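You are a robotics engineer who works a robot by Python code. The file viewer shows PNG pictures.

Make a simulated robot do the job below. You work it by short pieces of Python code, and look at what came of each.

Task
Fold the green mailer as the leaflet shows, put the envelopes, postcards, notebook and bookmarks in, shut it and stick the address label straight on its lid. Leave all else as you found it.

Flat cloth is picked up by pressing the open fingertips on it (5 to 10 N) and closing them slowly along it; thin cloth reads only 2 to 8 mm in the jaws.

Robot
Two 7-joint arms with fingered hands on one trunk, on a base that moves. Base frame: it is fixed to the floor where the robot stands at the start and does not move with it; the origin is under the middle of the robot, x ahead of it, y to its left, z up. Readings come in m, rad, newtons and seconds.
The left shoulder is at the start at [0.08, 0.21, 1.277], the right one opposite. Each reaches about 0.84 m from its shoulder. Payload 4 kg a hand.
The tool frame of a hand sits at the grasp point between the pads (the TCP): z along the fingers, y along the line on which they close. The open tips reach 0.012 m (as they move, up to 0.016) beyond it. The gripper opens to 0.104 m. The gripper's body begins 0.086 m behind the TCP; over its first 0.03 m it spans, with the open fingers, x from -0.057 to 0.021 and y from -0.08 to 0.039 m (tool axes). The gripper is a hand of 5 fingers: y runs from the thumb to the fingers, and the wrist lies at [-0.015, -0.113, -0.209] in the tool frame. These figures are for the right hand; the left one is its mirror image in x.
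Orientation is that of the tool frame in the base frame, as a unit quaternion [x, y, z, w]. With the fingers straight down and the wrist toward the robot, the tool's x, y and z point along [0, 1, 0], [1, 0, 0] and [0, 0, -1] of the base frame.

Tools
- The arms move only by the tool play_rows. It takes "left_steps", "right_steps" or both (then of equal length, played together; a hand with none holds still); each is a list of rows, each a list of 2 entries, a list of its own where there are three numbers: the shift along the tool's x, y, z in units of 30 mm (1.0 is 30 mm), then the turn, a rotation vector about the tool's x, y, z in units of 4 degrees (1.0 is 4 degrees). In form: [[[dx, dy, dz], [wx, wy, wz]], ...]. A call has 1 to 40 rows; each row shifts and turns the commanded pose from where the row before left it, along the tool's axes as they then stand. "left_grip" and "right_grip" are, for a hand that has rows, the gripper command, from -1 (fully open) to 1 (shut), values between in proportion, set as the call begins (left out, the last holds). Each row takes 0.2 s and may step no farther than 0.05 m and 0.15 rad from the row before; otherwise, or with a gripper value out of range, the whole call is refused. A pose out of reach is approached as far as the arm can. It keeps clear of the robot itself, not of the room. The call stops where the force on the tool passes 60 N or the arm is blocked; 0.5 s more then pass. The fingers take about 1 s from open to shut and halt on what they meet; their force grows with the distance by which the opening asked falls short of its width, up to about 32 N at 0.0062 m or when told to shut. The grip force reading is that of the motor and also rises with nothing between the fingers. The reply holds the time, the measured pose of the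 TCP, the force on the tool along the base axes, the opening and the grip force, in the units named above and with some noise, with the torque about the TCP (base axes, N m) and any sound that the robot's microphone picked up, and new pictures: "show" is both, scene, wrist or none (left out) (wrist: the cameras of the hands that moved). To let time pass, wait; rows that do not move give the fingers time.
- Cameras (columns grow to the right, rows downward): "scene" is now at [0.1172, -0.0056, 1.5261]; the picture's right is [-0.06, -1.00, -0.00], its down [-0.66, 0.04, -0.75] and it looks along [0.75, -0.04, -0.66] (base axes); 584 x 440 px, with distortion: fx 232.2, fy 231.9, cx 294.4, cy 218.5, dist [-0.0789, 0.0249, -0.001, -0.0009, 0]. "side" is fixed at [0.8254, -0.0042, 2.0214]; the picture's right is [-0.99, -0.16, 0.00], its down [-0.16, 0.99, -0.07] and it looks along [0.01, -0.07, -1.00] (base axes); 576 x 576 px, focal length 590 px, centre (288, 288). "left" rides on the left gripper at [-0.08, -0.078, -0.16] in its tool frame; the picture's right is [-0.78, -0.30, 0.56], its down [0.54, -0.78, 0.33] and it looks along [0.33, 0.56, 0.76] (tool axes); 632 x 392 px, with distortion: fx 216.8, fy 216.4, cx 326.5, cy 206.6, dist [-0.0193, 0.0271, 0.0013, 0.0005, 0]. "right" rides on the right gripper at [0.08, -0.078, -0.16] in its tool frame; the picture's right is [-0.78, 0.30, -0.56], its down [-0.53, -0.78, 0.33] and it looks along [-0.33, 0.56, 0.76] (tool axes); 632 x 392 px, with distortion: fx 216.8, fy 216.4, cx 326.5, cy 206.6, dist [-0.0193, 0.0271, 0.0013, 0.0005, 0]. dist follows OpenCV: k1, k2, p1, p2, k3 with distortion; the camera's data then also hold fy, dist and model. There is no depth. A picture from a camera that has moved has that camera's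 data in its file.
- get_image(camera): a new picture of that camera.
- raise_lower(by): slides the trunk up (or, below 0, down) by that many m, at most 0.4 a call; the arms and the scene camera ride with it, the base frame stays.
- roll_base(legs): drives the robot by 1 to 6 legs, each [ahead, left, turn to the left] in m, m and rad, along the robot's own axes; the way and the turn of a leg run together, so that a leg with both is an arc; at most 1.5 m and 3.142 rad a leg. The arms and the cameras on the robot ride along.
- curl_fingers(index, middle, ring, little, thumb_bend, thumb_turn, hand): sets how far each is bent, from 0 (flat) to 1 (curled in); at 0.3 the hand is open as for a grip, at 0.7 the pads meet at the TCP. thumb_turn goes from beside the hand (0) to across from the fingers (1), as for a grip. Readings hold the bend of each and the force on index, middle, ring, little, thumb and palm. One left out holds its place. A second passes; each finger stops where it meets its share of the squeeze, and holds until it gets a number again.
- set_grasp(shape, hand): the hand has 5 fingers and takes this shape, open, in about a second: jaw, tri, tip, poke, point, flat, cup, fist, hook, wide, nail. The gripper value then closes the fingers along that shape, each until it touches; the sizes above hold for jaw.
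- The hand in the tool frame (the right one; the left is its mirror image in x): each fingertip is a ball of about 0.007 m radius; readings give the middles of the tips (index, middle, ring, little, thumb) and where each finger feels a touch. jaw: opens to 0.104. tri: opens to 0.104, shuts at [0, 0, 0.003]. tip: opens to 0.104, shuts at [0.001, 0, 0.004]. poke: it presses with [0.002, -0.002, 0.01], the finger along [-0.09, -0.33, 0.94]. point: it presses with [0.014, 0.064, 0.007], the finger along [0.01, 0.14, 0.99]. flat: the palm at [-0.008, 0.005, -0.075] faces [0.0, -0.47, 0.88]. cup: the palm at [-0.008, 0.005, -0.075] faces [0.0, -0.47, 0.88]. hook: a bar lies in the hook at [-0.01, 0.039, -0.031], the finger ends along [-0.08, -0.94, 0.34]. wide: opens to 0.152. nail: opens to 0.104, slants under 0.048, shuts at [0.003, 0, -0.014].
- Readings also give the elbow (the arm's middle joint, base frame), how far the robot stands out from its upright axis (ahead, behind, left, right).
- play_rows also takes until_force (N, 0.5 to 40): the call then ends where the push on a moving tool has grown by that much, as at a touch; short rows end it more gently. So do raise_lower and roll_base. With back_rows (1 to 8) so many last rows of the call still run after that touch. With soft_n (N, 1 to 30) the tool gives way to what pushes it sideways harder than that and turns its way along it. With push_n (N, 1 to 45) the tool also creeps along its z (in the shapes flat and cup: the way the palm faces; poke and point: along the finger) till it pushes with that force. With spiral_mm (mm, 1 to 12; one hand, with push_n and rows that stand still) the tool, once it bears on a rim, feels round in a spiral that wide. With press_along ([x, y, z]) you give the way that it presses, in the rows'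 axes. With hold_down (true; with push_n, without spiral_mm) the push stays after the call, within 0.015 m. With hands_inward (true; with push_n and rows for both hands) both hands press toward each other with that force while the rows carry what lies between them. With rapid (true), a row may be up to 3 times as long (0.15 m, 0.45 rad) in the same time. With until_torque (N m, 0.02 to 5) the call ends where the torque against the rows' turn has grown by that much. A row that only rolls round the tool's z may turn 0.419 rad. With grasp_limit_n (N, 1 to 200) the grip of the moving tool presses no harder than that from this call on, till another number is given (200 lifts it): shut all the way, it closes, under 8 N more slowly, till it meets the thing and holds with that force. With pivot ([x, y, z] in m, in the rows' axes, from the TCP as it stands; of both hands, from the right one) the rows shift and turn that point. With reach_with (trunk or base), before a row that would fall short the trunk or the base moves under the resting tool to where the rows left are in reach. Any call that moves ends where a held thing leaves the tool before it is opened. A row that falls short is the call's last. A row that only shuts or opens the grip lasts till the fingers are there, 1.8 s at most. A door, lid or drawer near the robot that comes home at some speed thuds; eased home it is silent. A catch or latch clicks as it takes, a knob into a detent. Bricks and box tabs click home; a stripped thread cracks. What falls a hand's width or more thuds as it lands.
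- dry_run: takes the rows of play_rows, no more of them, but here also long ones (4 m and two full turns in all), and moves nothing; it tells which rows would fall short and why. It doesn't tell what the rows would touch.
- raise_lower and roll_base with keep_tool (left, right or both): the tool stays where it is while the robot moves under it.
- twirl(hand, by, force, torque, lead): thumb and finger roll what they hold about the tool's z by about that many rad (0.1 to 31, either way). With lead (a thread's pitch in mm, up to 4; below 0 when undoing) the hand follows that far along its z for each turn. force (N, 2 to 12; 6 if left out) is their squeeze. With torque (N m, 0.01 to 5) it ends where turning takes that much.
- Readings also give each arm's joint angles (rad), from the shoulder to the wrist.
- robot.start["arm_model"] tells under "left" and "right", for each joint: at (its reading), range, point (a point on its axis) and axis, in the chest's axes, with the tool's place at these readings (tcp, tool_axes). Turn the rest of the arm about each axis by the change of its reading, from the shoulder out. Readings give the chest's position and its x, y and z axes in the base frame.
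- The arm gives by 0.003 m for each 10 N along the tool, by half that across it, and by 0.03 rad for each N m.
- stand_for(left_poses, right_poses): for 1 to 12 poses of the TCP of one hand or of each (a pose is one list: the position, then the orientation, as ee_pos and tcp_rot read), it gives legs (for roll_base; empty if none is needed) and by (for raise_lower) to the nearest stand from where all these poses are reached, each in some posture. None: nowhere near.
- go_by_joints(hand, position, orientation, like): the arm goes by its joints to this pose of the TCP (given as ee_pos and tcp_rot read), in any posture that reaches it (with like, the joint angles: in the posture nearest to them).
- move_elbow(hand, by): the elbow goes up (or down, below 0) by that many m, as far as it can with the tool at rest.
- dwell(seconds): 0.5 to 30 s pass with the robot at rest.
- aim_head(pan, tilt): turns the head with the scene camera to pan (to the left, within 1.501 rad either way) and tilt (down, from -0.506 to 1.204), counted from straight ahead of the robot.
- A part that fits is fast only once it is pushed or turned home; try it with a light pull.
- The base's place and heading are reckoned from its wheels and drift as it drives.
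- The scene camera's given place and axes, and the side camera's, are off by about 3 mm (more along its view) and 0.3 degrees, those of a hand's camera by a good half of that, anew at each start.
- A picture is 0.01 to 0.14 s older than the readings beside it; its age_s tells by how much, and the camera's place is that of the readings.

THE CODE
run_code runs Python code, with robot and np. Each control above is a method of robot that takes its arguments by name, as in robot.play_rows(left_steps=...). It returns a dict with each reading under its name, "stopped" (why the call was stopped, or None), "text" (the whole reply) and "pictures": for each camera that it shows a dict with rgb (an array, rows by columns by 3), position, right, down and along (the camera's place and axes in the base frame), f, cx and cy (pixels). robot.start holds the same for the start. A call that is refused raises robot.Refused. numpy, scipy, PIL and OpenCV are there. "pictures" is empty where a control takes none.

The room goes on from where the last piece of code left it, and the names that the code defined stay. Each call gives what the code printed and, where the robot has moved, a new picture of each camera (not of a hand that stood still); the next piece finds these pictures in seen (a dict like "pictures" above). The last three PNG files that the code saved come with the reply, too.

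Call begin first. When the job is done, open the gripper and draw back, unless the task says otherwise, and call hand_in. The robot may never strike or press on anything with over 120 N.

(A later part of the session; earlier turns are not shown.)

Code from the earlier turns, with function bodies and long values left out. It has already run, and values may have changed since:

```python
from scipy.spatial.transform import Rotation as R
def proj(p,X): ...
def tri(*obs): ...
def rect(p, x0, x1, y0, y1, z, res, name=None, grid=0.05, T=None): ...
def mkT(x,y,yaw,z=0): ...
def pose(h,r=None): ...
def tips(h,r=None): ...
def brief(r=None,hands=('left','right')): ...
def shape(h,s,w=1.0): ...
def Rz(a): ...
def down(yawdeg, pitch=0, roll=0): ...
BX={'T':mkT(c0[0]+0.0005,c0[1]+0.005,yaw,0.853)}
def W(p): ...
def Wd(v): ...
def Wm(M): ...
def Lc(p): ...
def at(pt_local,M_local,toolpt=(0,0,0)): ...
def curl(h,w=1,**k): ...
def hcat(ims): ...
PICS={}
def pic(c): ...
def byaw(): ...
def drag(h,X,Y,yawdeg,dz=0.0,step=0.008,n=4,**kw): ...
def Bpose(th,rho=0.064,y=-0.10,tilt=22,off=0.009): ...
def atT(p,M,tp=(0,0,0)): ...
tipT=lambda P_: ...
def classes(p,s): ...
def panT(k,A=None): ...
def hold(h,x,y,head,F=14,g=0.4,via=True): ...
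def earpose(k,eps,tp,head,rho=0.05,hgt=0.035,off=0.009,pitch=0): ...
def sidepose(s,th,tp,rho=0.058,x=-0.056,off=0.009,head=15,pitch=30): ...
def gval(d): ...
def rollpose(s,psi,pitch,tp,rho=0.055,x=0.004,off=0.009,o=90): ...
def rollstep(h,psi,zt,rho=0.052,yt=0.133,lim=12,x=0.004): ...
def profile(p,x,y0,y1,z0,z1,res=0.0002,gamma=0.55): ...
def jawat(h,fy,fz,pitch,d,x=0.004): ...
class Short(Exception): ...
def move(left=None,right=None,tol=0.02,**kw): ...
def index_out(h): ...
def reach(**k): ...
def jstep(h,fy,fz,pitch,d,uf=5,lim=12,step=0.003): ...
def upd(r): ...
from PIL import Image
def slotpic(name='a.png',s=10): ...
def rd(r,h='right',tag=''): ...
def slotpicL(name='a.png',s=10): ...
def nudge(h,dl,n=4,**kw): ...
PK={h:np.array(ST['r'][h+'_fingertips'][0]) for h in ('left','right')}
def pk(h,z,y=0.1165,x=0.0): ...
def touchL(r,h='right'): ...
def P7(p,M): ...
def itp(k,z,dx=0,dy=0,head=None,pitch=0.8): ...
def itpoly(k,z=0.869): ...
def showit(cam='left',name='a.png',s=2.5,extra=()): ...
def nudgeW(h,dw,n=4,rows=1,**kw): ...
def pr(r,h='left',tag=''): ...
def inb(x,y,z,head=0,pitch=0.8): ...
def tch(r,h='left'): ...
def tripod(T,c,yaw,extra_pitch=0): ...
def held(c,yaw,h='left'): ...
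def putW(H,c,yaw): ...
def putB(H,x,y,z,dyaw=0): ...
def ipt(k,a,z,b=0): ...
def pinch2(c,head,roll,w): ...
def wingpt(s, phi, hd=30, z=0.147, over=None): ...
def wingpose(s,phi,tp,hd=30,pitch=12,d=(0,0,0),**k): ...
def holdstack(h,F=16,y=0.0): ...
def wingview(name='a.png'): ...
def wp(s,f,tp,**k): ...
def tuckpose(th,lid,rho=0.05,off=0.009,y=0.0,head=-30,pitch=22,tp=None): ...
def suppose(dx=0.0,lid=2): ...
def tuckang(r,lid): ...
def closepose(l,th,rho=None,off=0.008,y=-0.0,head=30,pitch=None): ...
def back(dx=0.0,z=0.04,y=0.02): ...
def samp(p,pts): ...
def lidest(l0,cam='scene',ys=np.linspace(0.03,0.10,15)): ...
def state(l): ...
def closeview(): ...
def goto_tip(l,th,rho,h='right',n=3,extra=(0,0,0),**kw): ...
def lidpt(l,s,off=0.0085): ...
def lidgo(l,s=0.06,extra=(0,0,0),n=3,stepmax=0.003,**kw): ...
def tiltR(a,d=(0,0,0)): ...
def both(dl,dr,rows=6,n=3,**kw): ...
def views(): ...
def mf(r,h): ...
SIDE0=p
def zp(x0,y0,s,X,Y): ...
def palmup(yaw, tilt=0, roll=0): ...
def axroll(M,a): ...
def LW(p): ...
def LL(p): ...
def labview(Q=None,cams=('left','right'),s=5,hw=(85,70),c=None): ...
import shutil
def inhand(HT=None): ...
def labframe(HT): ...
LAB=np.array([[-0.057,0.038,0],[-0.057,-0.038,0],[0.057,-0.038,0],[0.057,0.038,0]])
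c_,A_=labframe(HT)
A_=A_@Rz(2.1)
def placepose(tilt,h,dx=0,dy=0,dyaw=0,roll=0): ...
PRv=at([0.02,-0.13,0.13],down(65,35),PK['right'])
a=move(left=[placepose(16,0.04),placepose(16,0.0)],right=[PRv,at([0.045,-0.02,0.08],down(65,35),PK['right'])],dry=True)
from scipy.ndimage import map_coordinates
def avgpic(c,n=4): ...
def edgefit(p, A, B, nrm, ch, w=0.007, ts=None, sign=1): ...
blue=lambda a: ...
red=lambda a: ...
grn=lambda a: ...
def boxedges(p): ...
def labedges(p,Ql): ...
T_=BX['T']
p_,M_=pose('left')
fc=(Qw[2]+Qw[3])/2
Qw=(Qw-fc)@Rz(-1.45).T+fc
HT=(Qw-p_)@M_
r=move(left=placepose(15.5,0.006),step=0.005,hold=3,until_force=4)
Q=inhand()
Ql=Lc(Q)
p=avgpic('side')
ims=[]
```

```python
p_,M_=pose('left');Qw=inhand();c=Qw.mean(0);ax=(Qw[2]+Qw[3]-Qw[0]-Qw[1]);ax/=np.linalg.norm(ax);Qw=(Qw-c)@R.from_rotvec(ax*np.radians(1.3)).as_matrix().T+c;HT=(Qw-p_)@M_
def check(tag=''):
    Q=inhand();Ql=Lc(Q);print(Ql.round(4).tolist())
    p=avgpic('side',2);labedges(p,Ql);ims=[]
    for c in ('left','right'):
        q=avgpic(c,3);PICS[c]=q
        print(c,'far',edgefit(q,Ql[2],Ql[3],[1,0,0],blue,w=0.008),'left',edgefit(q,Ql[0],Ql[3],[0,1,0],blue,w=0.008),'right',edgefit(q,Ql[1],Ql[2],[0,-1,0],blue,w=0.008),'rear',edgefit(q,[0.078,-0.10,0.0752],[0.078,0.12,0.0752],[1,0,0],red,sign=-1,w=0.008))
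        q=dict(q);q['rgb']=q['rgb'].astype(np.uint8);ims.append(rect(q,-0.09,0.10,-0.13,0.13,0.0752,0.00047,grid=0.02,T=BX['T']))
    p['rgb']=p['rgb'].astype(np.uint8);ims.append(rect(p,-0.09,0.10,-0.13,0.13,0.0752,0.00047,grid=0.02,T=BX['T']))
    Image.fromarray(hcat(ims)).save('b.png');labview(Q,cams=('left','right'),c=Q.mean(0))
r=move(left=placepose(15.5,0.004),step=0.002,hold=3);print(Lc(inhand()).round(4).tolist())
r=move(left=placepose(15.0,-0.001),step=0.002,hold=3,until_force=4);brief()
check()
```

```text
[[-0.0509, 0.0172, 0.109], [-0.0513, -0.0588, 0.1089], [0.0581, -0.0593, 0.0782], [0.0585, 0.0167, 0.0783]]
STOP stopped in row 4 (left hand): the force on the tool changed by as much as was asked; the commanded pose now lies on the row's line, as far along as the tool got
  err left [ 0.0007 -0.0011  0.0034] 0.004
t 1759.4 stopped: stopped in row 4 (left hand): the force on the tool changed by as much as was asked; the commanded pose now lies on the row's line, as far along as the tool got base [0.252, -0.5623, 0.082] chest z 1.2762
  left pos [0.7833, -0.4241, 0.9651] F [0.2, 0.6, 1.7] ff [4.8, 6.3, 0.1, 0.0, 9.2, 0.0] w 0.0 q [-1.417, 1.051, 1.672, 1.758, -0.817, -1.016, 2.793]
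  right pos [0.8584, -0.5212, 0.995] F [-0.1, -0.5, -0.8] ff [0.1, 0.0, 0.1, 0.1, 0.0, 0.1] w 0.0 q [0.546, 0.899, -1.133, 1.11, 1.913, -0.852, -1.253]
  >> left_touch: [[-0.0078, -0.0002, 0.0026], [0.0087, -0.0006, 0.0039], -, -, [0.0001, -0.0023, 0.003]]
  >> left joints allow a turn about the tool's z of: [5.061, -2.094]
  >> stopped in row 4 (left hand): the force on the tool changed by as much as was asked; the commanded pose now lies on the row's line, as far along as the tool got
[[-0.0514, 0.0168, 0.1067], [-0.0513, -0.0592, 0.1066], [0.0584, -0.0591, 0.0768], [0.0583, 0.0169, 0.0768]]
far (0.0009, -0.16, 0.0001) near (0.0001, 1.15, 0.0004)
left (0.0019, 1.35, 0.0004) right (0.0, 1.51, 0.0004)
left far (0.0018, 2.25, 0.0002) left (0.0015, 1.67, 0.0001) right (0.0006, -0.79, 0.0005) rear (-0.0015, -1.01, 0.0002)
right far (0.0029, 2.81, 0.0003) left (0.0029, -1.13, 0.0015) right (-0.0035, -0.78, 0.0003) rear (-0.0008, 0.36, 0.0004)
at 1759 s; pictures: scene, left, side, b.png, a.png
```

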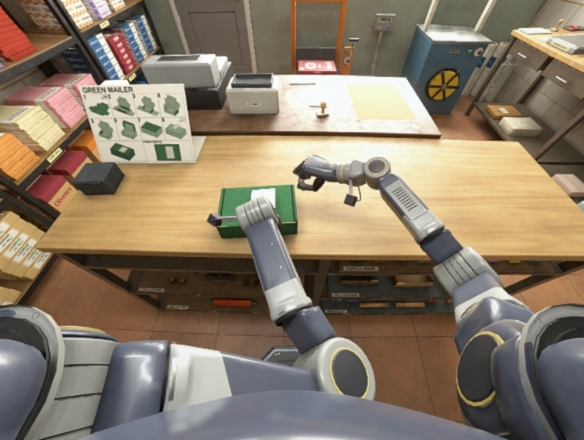

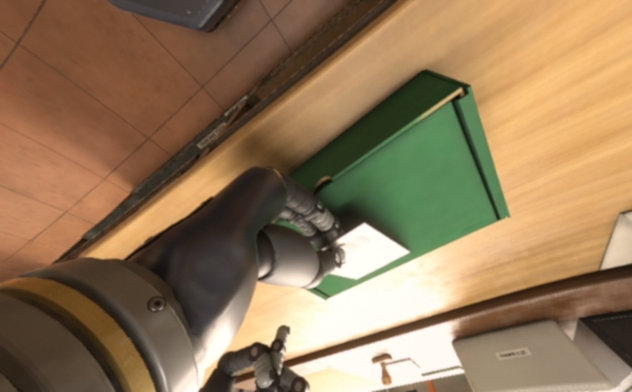

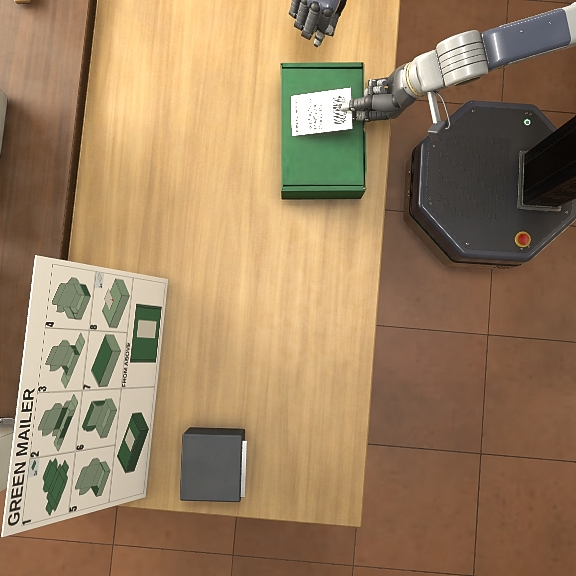

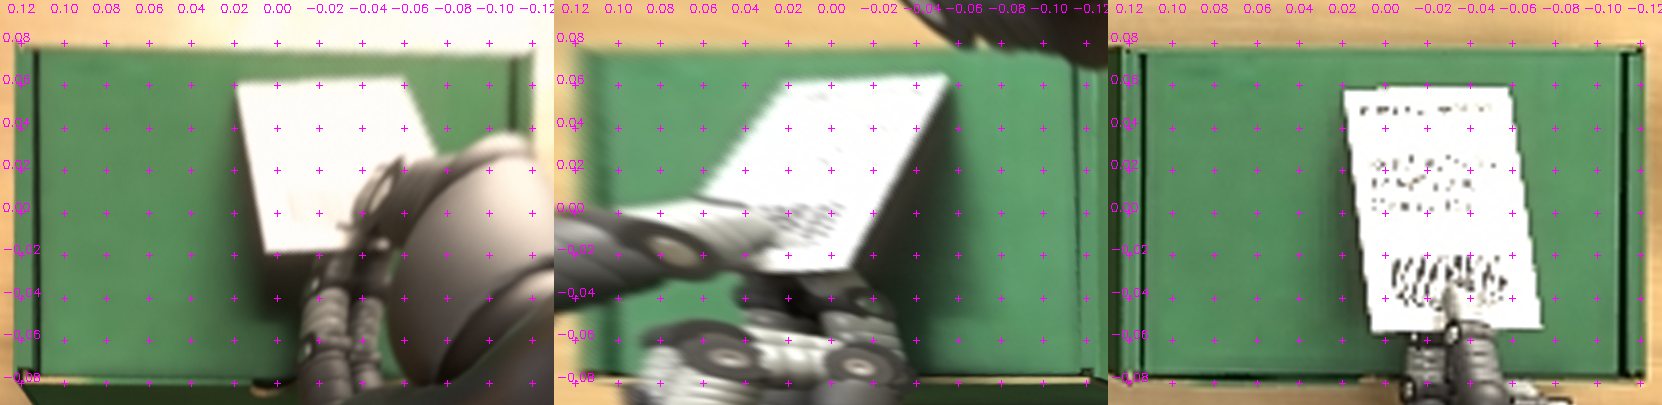

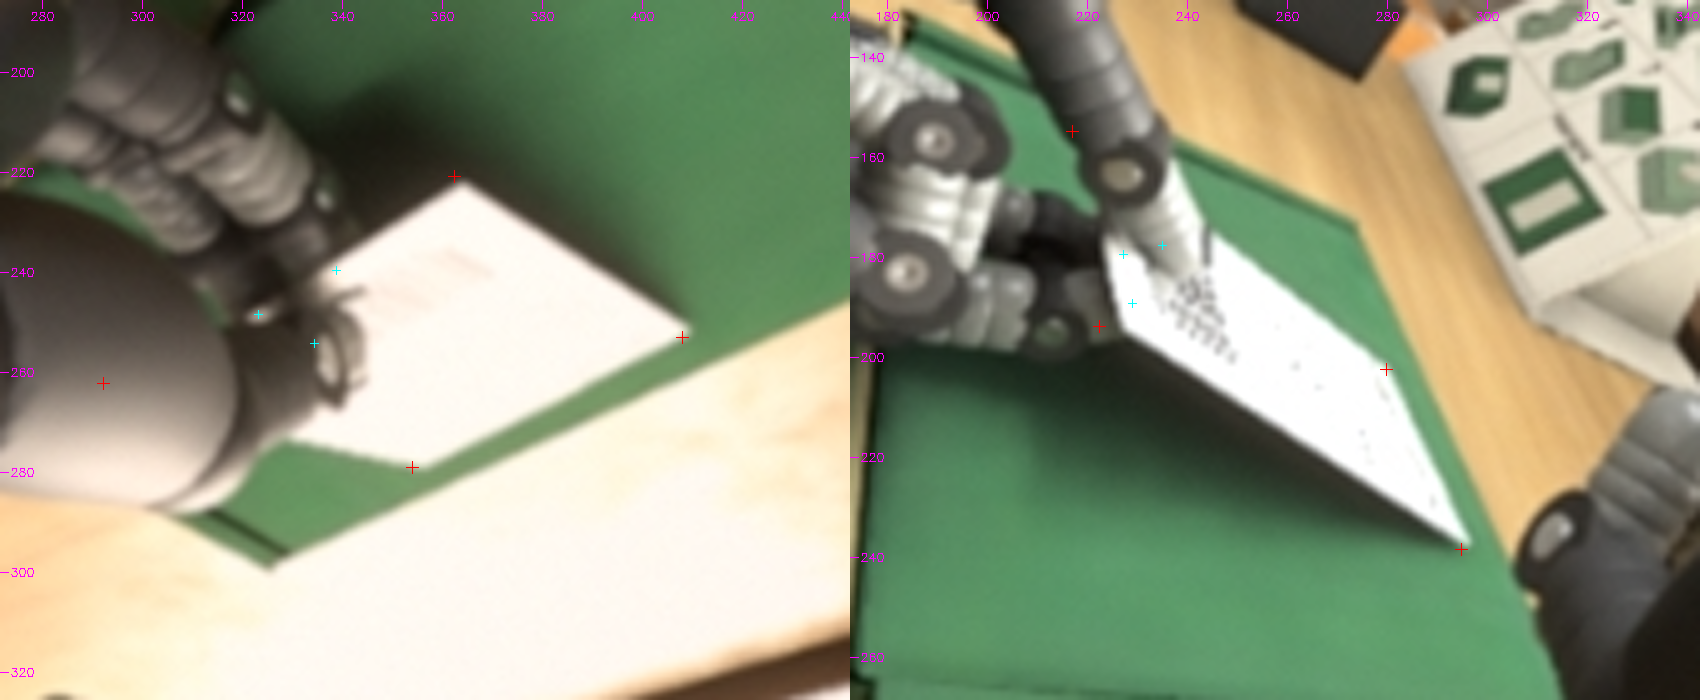

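```python
r=move(left=placepose(19,0.004,dx=-0.001),step=0.002,rstep=0.02,hold=3);print(Lc(inhand()).round(4).tolist(),r['left_finger forces'],mf(r,'left'))
check()
```

```text
[[-0.05, 0.0171, 0.1147], [-0.0499, -0.0589, 0.1144], [0.0577, -0.0587, 0.0776], [0.0576, 0.0173, 0.0779]] [4.8, 4.1, 0.0, 0.0, 9.0, 0.0] [0.12 0.02 0.02]
[[-0.05, 0.0171, 0.1147], [-0.0499, -0.0589, 0.1144], [0.0577, -0.0587, 0.0776], [0.0576, 0.0173, 0.0779]]
far (0.0004, 1.56, 0.0004) near (0.0003, 1.35, 0.0003)
left (0.002, 1.38, 0.0004) right (-0.0004, 1.5, 0.0004)
left far (0.0036, 1.38, 0.0001) left (0.0007, 1.71, 0.0001) right (0.0011, -1.69, 0.0007) rear (0.0007, -0.82, 0.0002)
right far (0.003, 1.8, 0.0002) left (0.0049, 0.5, 0.0014) right (-0.004, -1.24, 0.0004) rear (-0.0008, 0.34, 0.0004)
at 1761 s; pictures: scene, left, side, b.png, a.png
```

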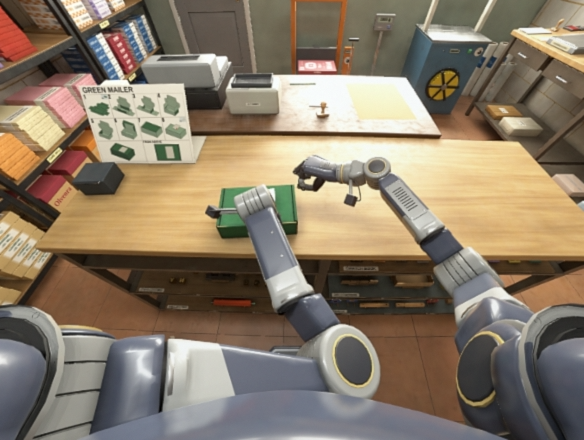

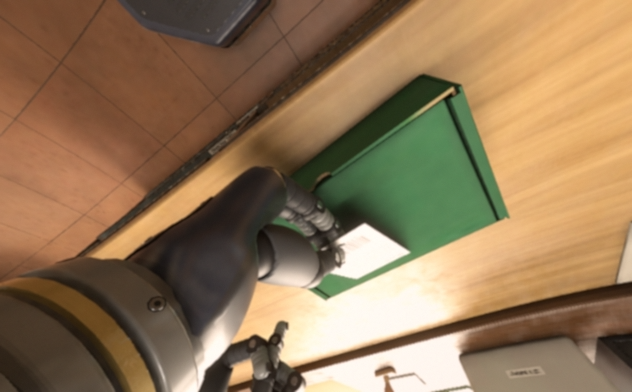

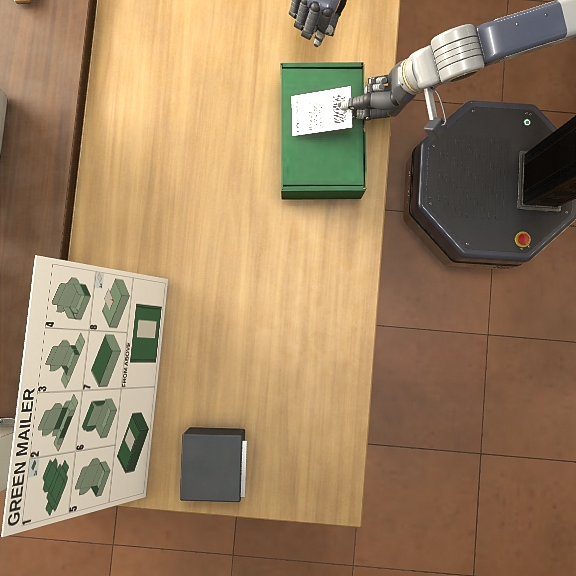

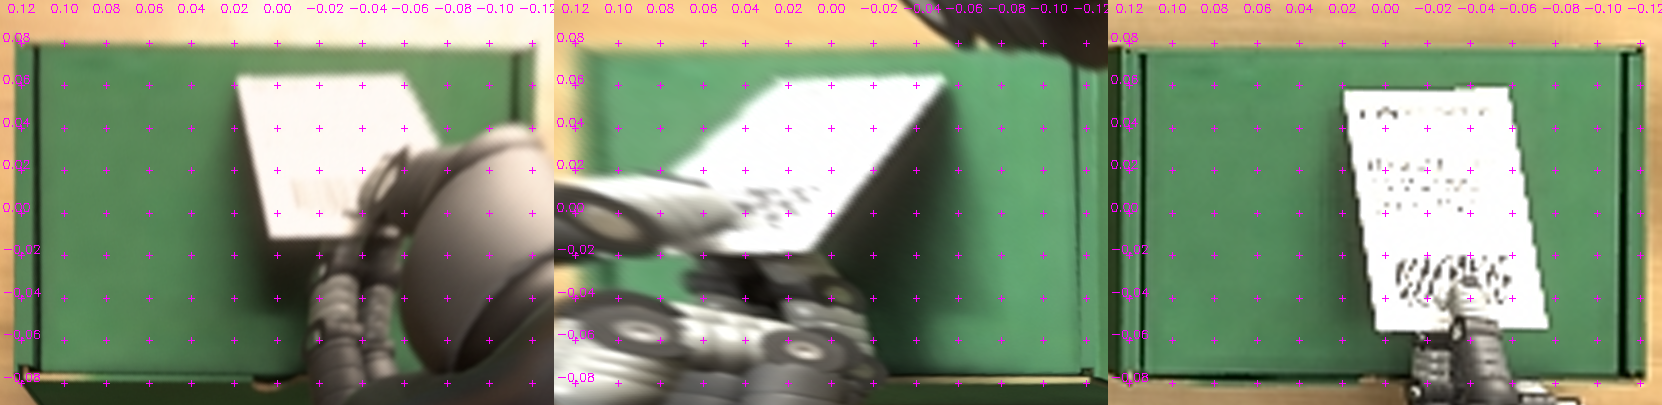

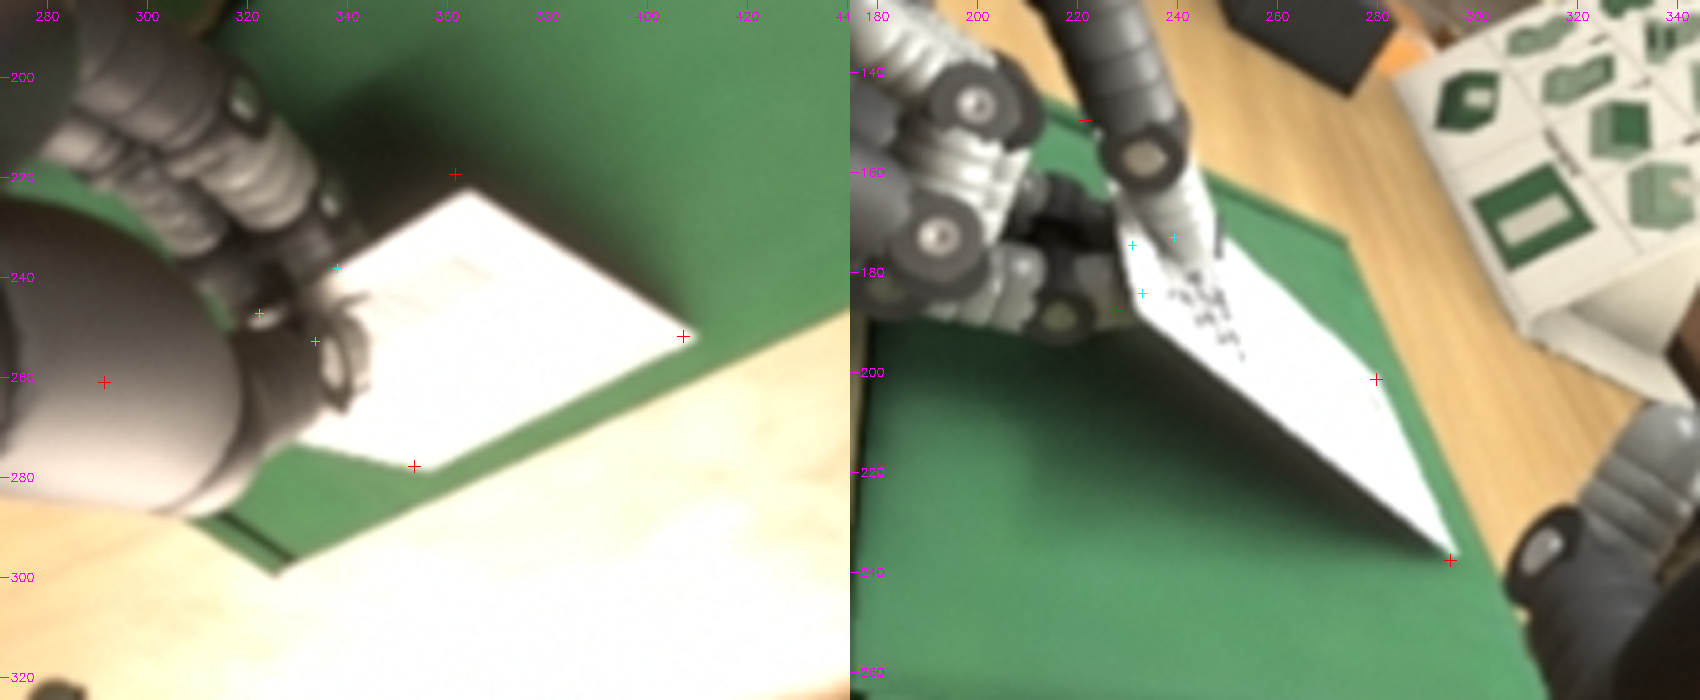

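```python
p_,M_=pose('left');Qw=inhand();fc=(Qw[2]+Qw[3])/2;Qw=(Qw-fc)@Rz(1.3).T+fc+Wd([0.0005,0.002,0]);HT=(Qw-p_)@M_
r=move(left=placepose(19,0.004,dx=-0.001),step=0.002,rstep=0.01,hold=2);print(Lc(inhand()).round(4).tolist())
r=move(left=placepose(19,-0.001,dx=-0.001),step=0.0015,rstep=0.01,hold=4);print(Lc(inhand()).round(4).tolist(),r['left_finger forces'],mf(r,'left'))
check()
```

```text
[[-0.0504, 0.019, 0.1179], [-0.05, -0.057, 0.1179], [0.0575, -0.0563, 0.0809], [0.057, 0.0197, 0.0809]]
[[-0.0506, 0.0168, 0.1093], [-0.0509, -0.0592, 0.1091], [0.0566, -0.0595, 0.072], [0.0568, 0.0165, 0.0722]] [5.3, 4.1, 0.0, 0.0, 9.5, 0.1] [-0.1  -0.1  -0.01]
[[-0.0506, 0.0168, 0.1093], [-0.0509, -0.0592, 0.1091], [0.0566, -0.0595, 0.072], [0.0568, 0.0165, 0.0722]]
far (0.0007, -0.17, 0.0) near (0.0009, -0.55, 0.0001)
left (0.0002, -1.14, 0.0004) right (0.0005, -1.44, 0.0004)
left far (0.0059, -1.59, 0.0001) left (0.0001, -1.38, 0.0) right (0.001, -2.01, 0.0004) rear (-0.0022, -1.03, 0.0002)
right far (0.0068, -0.6, 0.0001) left (0.006, 1.96, 0.0011) right (-0.0019, 3.35, 0.0002) rear (-0.0008, 0.36, 0.0004)
at 1764 s; pictures: scene, left, side, b.png, a.png
```

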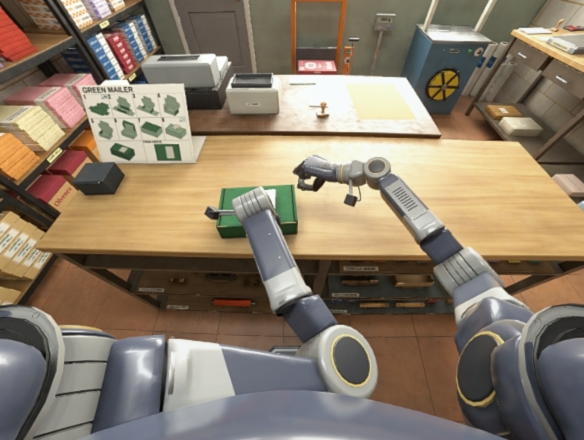

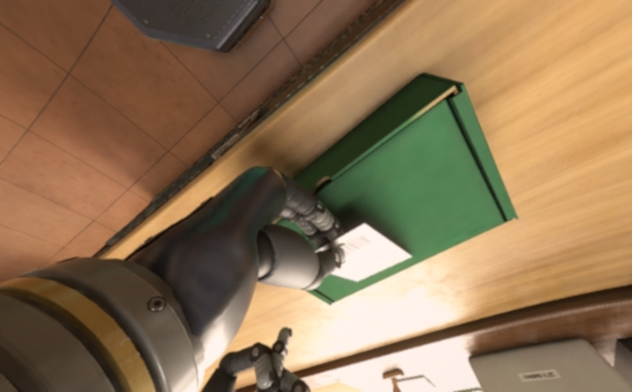

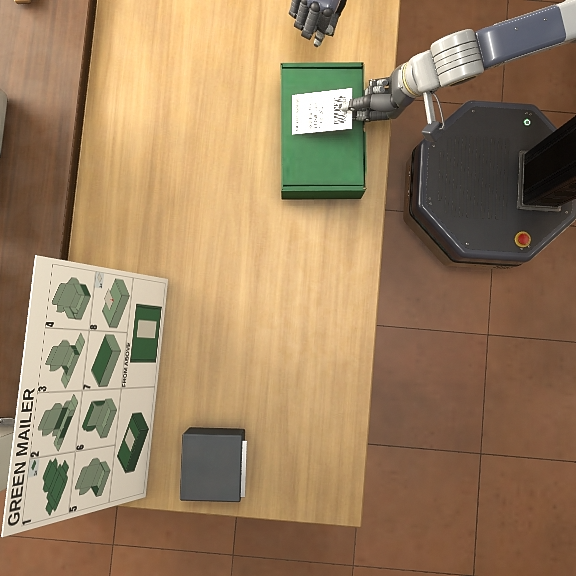

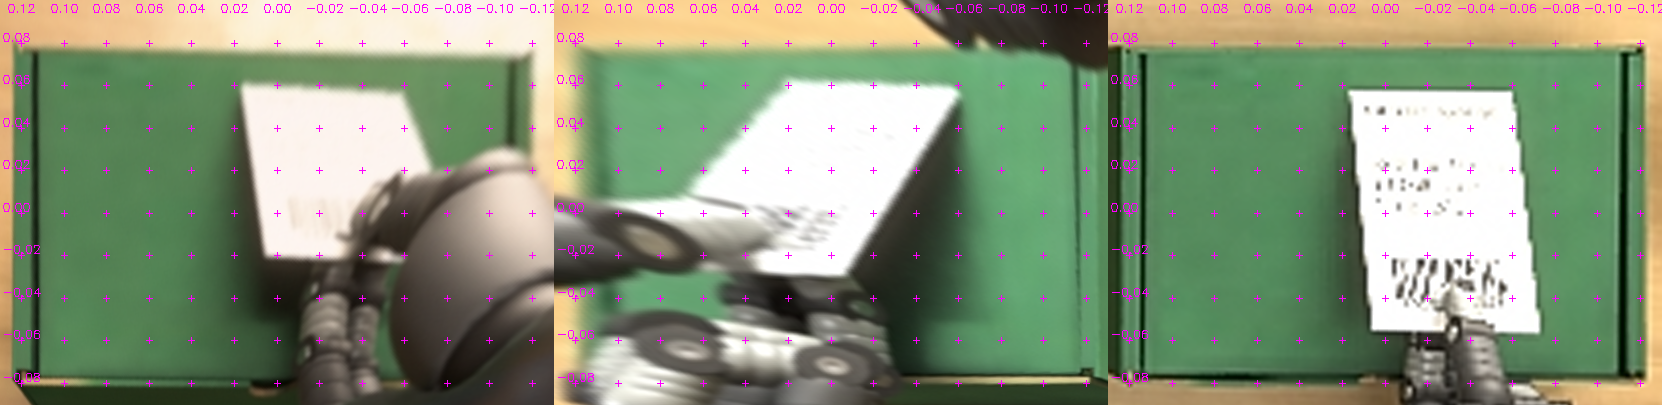

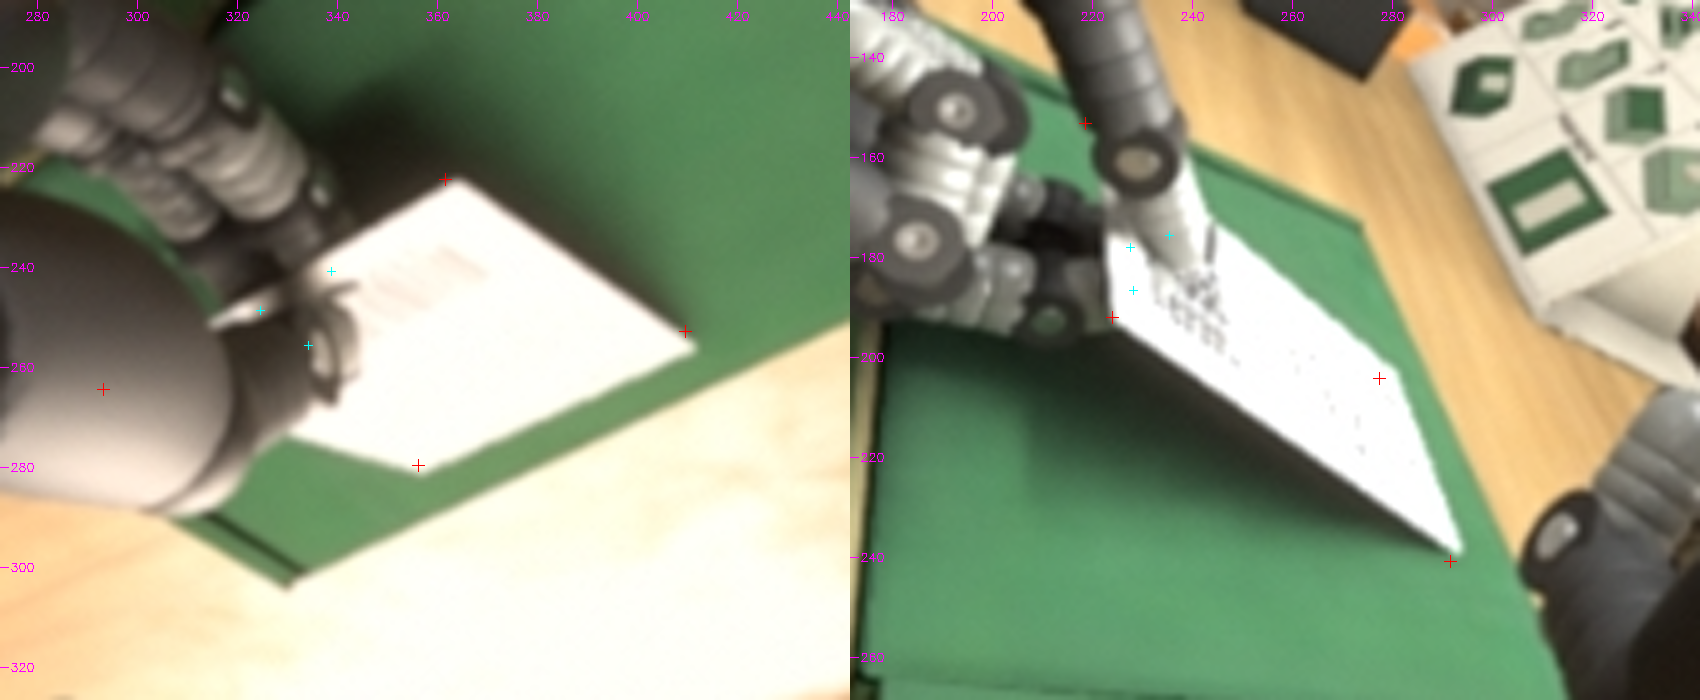

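```python
QL=Lc(inhand());QL[2:,2]=0.0752;QL[2:,0]+=0.0008
def check2(Ql):
    p=avgpic('side',2);labedges(p,Ql);ims=[]
    for c in ('left','right'):
        q=avgpic(c,3);PICS[c]=q
        print(c,'far',edgefit(q,Ql[2],Ql[3],[1,0,0],blue,w=0.008),'rear',edgefit(q,[0.078,-0.10,0.0752],[0.078,0.12,0.0752],[1,0,0],red,sign=-1,w=0.008))
        q=dict(q);q['rgb']=q['rgb'].astype(np.uint8);ims.append(rect(q,-0.09,0.10,-0.13,0.13,0.0752,0.00047,grid=0.02,T=BX['T']))
    p['rgb']=p['rgb'].astype(np.uint8);ims.append(rect(p,-0.09,0.10,-0.13,0.13,0.0752,0.00047,grid=0.02,T=BX['T']))
    Image.fromarray(hcat(ims)).save('b.png');Q=np.array([W(q) for q in Ql]);labview(Q,cams=('left','right'),c=Q.mean(0))
check2(QL);print(r['left_bend'])
r=curl('left',w=0.5,thumb_bend=0.58);print(r['left_bend'],r['left_fingertips'],r['left_finger forces'])
check2(QL)
```

```text
far (-0.0, -0.18, 0.0) near (0.0009, -0.55, 0.0001)
left (0.0007, -0.6, 0.0004) right (-0.0002, -0.71, 0.0004)
left far (0.0013, -3.02, 0.0002) rear (-0.0023, -1.03, 0.0002)
right far (0.0031, -1.82, 0.0002) rear (-0.0008, 0.34, 0.0004)
[0.71, 0.71, 1.0, 1.0, 0.7, 1.0]
[0.71, 0.71, 1.0, 1.0, 0.58, 1.0] [[-0.0084, 0.0032, 0.0027], [0.0077, 0.0054, 0.003], [0.0245, -0.0043, -0.0651], [0.0374, -0.0055, -0.0713], [0.0019, -0.0236, 0.003]] [0.0, 0.0, 0.0, 0.0, 0.1, 0.0]
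far (-0.0007, -2.36, 0.0004) near (0.0, 2.0, 0.0015)
left (0.0014, -0.77, 0.0004) right (-0.0004, -0.55, 0.0004)
left far (-0.0006, -2.37, 0.0002) rear (-0.0023, -1.04, 0.0002)
right far (0.0016, -1.43, 0.0002) rear (-0.0008, 0.35, 0.0004)
at 1766 s; pictures: scene, left, side, b.png, a.png
```

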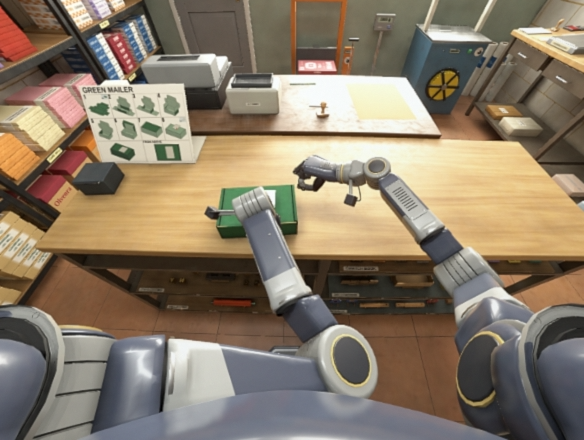

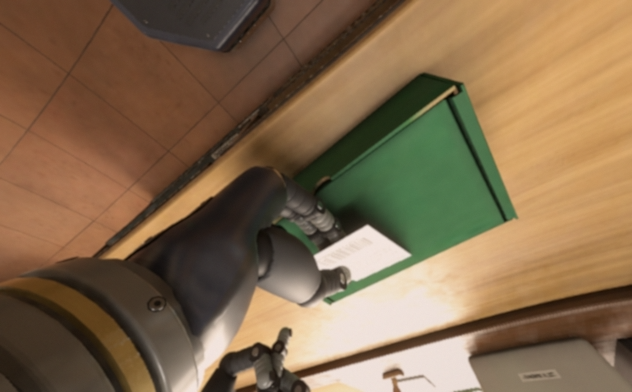

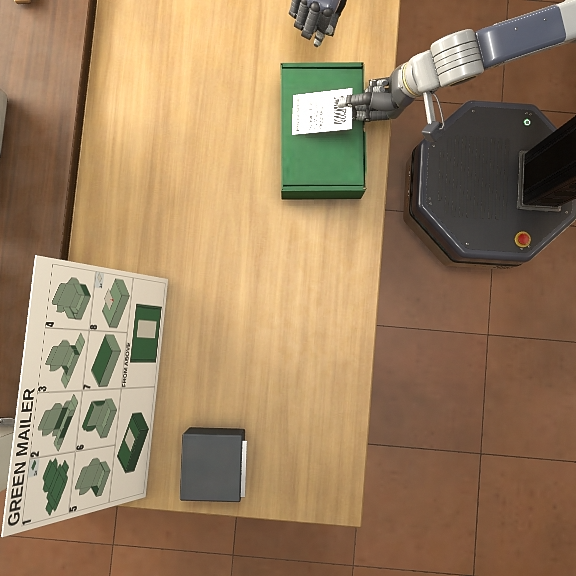

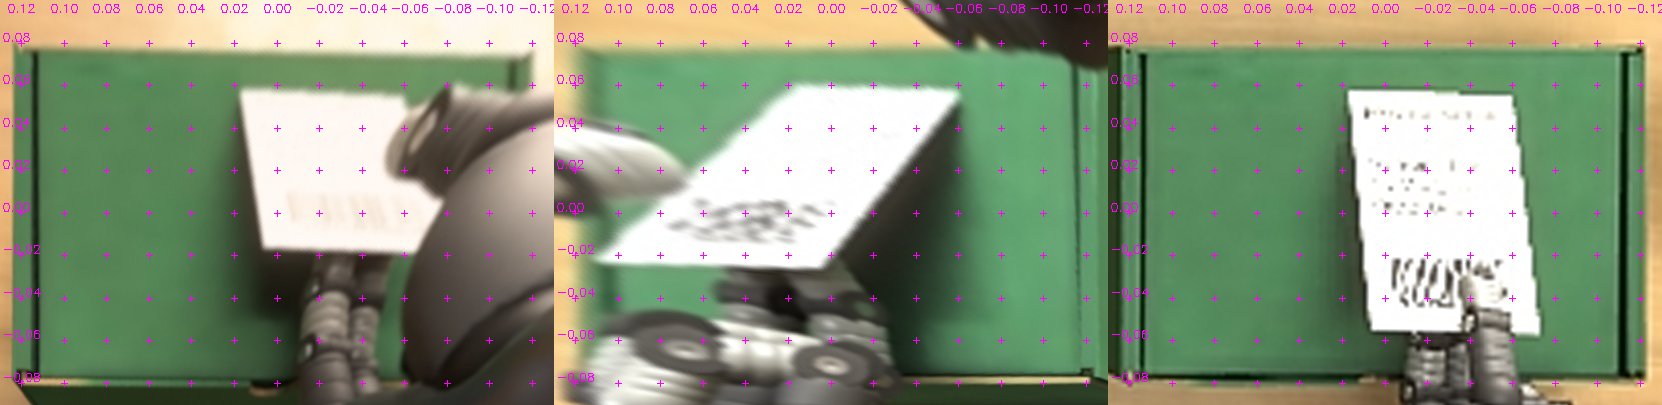

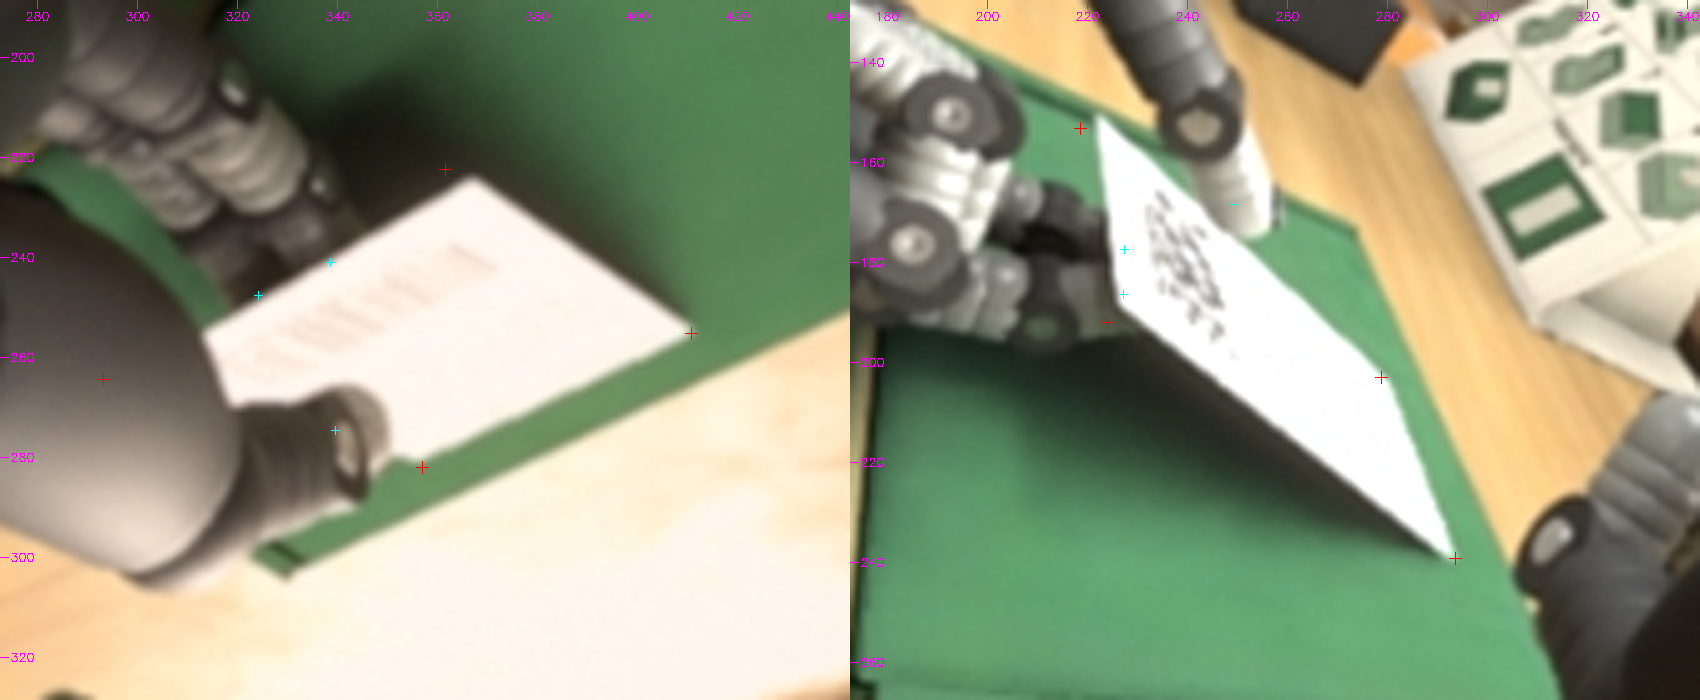

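```python
t0=Lc(tips('left'))[0]
r=nudgeW('left',Wd([0,-0.0022,0]),n=3,rows=2);print(Lc(tips('left'))[0]-t0);check2(QL)
r=nudgeW('left',Wd([-0.003,0,0]),n=3,rows=2);print(Lc(tips('left'))[0]-t0);check2(QL)
```

```text
[ 0.0006 -0.0007  0.0017]
far (-0.0006, -2.03, 0.0004) near (-0.0001, 2.22, 0.0015)
left (0.0007, -0.11, 0.0004) right (0.0004, 0.08, 0.0004)
left far (-0.0011, -1.54, 0.0002) rear (-0.0028, -0.89, 0.0002)
right far (0.0015, -0.84, 0.0002) rear (-0.0009, 0.23, 0.0004)
[-0.0032 -0.0004  0.0006]
far (-0.0008, -2.41, 0.0003) near (0.0007, 0.63, 0.0006)
left (0.0009, -0.34, 0.0004) right (0.0002, -0.21, 0.0004)
left far (0.0015, -1.58, 0.0002) rear (0.0001, -0.92, 0.0002)
right far (0.0014, -0.69, 0.0002) rear (-0.0008, 0.29, 0.0005)
at 1768 s; pictures: scene, left, side, b.png, a.png
```

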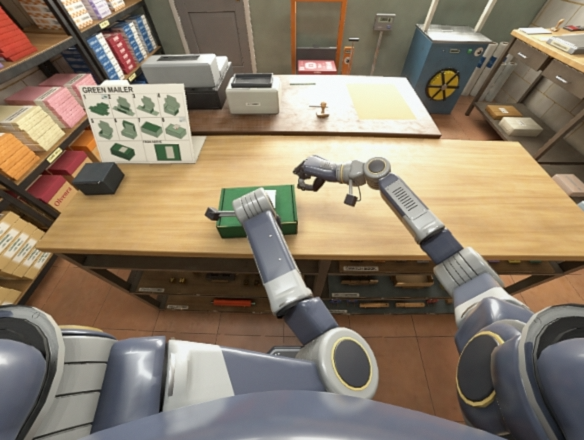

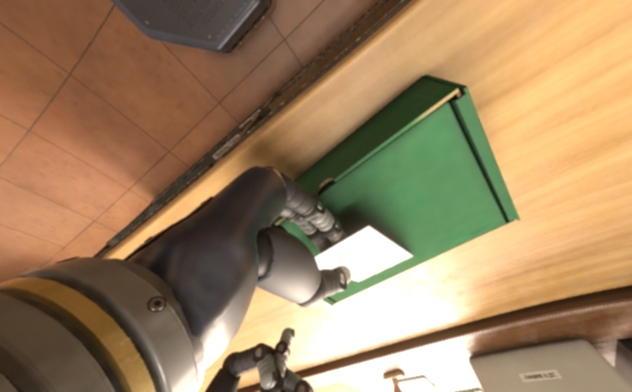

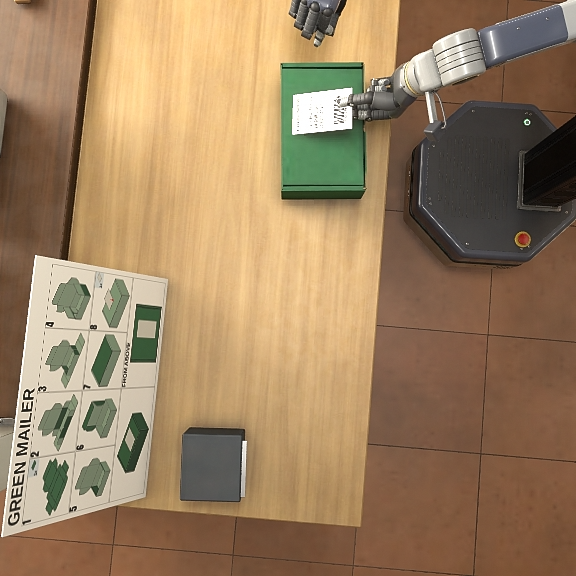

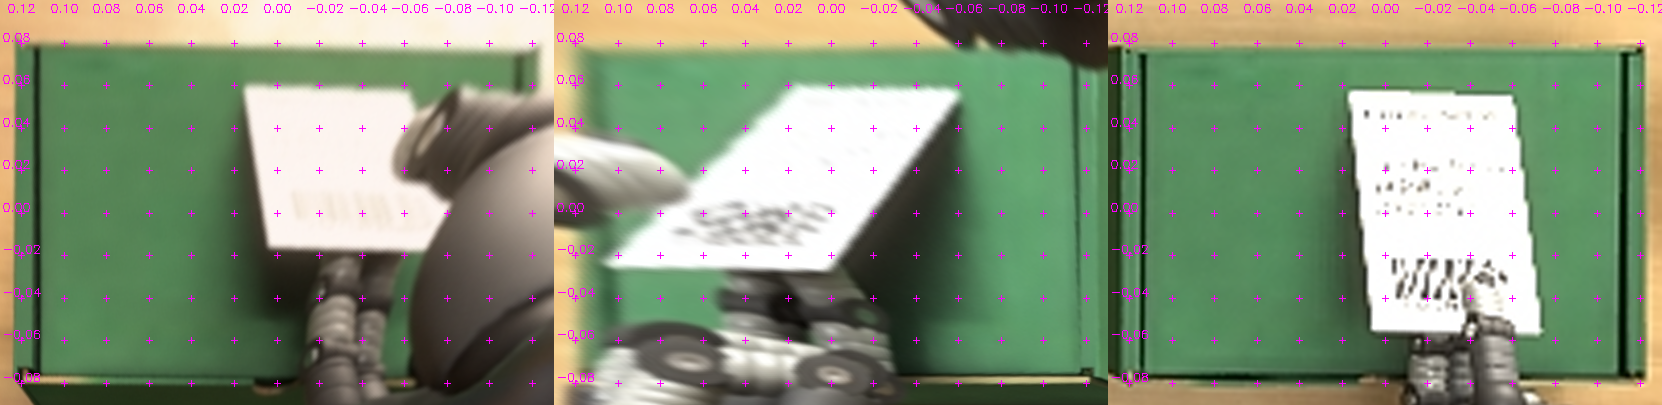

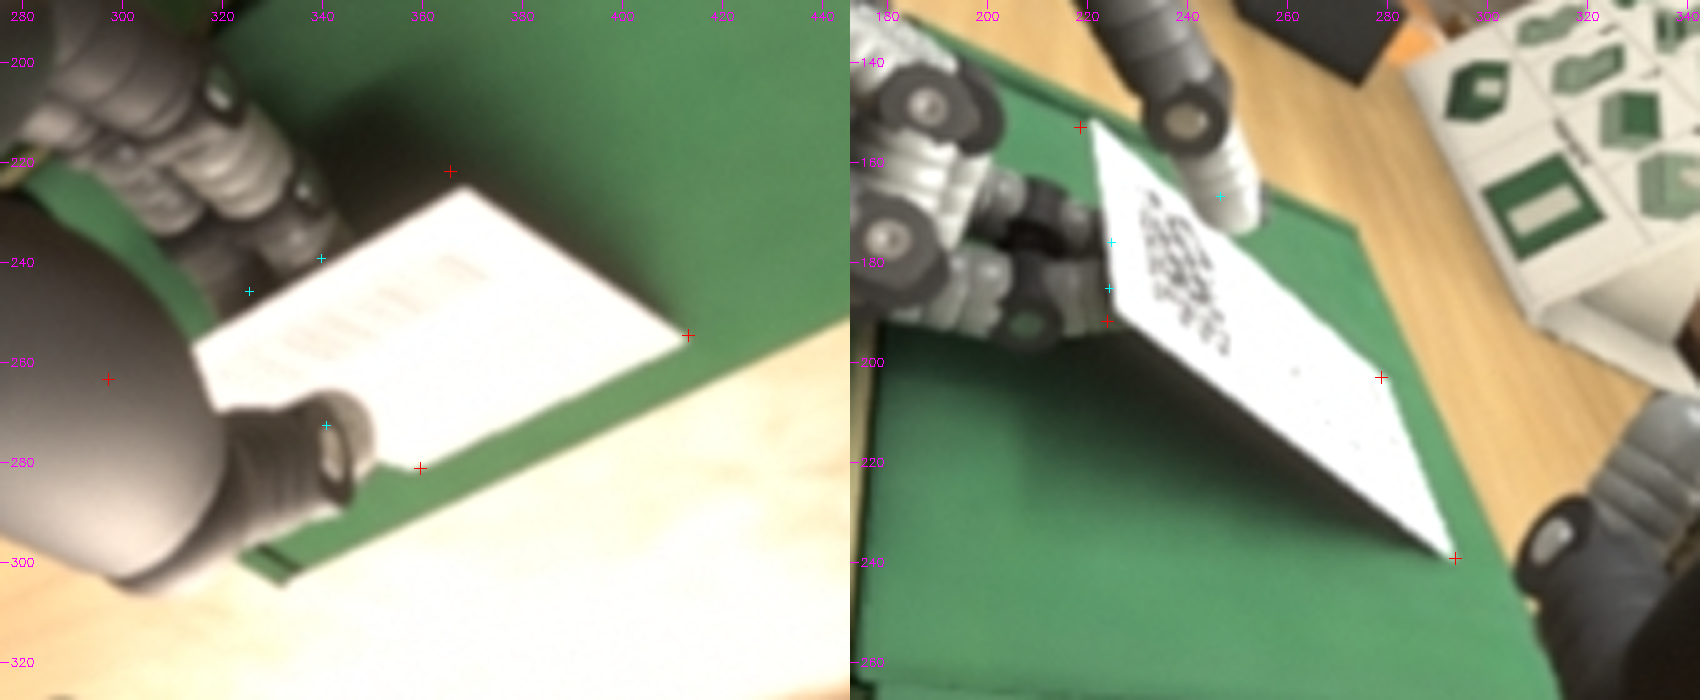

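```python
r=nudgeW('left',Wd([-0.005,-0.0012,-0.002]),n=3,rows=4);print(Lc(tips('left'))[0]-t0,r['left_finger forces']);check2(QL)
for i in range(3):
    r=nudgeW('left',Wd([-0.005,0,-0.002]),n=2,rows=4);print(Lc(tips('left'))[0]-t0,r['left_finger forces'])
r=nudgeW('left',Wd([-0.012,0,0.002]),n=3,rows=4)
QL=np.array([[-0.057,0.018,0.0715],[-0.057,-0.058,0.0715],[0.057,-0.058,0.0748],[0.057,0.018,0.0748]]);check2(QL)
```

```text
[-0.0063 -0.0016 -0.0011] [0.0, 0.1, 0.1, 0.0, 0.1, 0.0]
far (-0.0019, -0.19, 0.0) near (0.0012, 3.09, 0.0021)
left (0.001, -0.47, 0.0004) right (0.0, -0.34, 0.0004)
left far (-0.0018, -1.03, 0.0002) rear (-0.0026, -0.98, 0.0002)
right far (0.0007, -0.51, 0.0002) rear (-0.0007, 0.36, 0.0004)
[-0.0111 -0.0017 -0.0028] [0.0, 0.0, 0.1, 0.0, 0.0, 0.1]
[-0.0165 -0.0014 -0.0054] [0.0, 0.0, 0.0, 0.0, 0.1, 0.0]
[-0.023  -0.0019 -0.0082] [0.0, 0.0, 0.0, 0.0, 0.1, 0.0]
far (0.0005, -0.38, 0.0) near (0.0005, -0.88, 0.0001)
left (-0.0007, -0.83, 0.0004) right (0.0016, -1.27, 0.0004)
left far (0.0011, -1.7, 0.0002) rear (-0.0035, -0.98, 0.0002)
right far (0.0039, -0.85, 0.0002) rear (-0.0007, 0.35, 0.0004)
at 1775 s; pictures: scene, left, side, b.png, a.png
```

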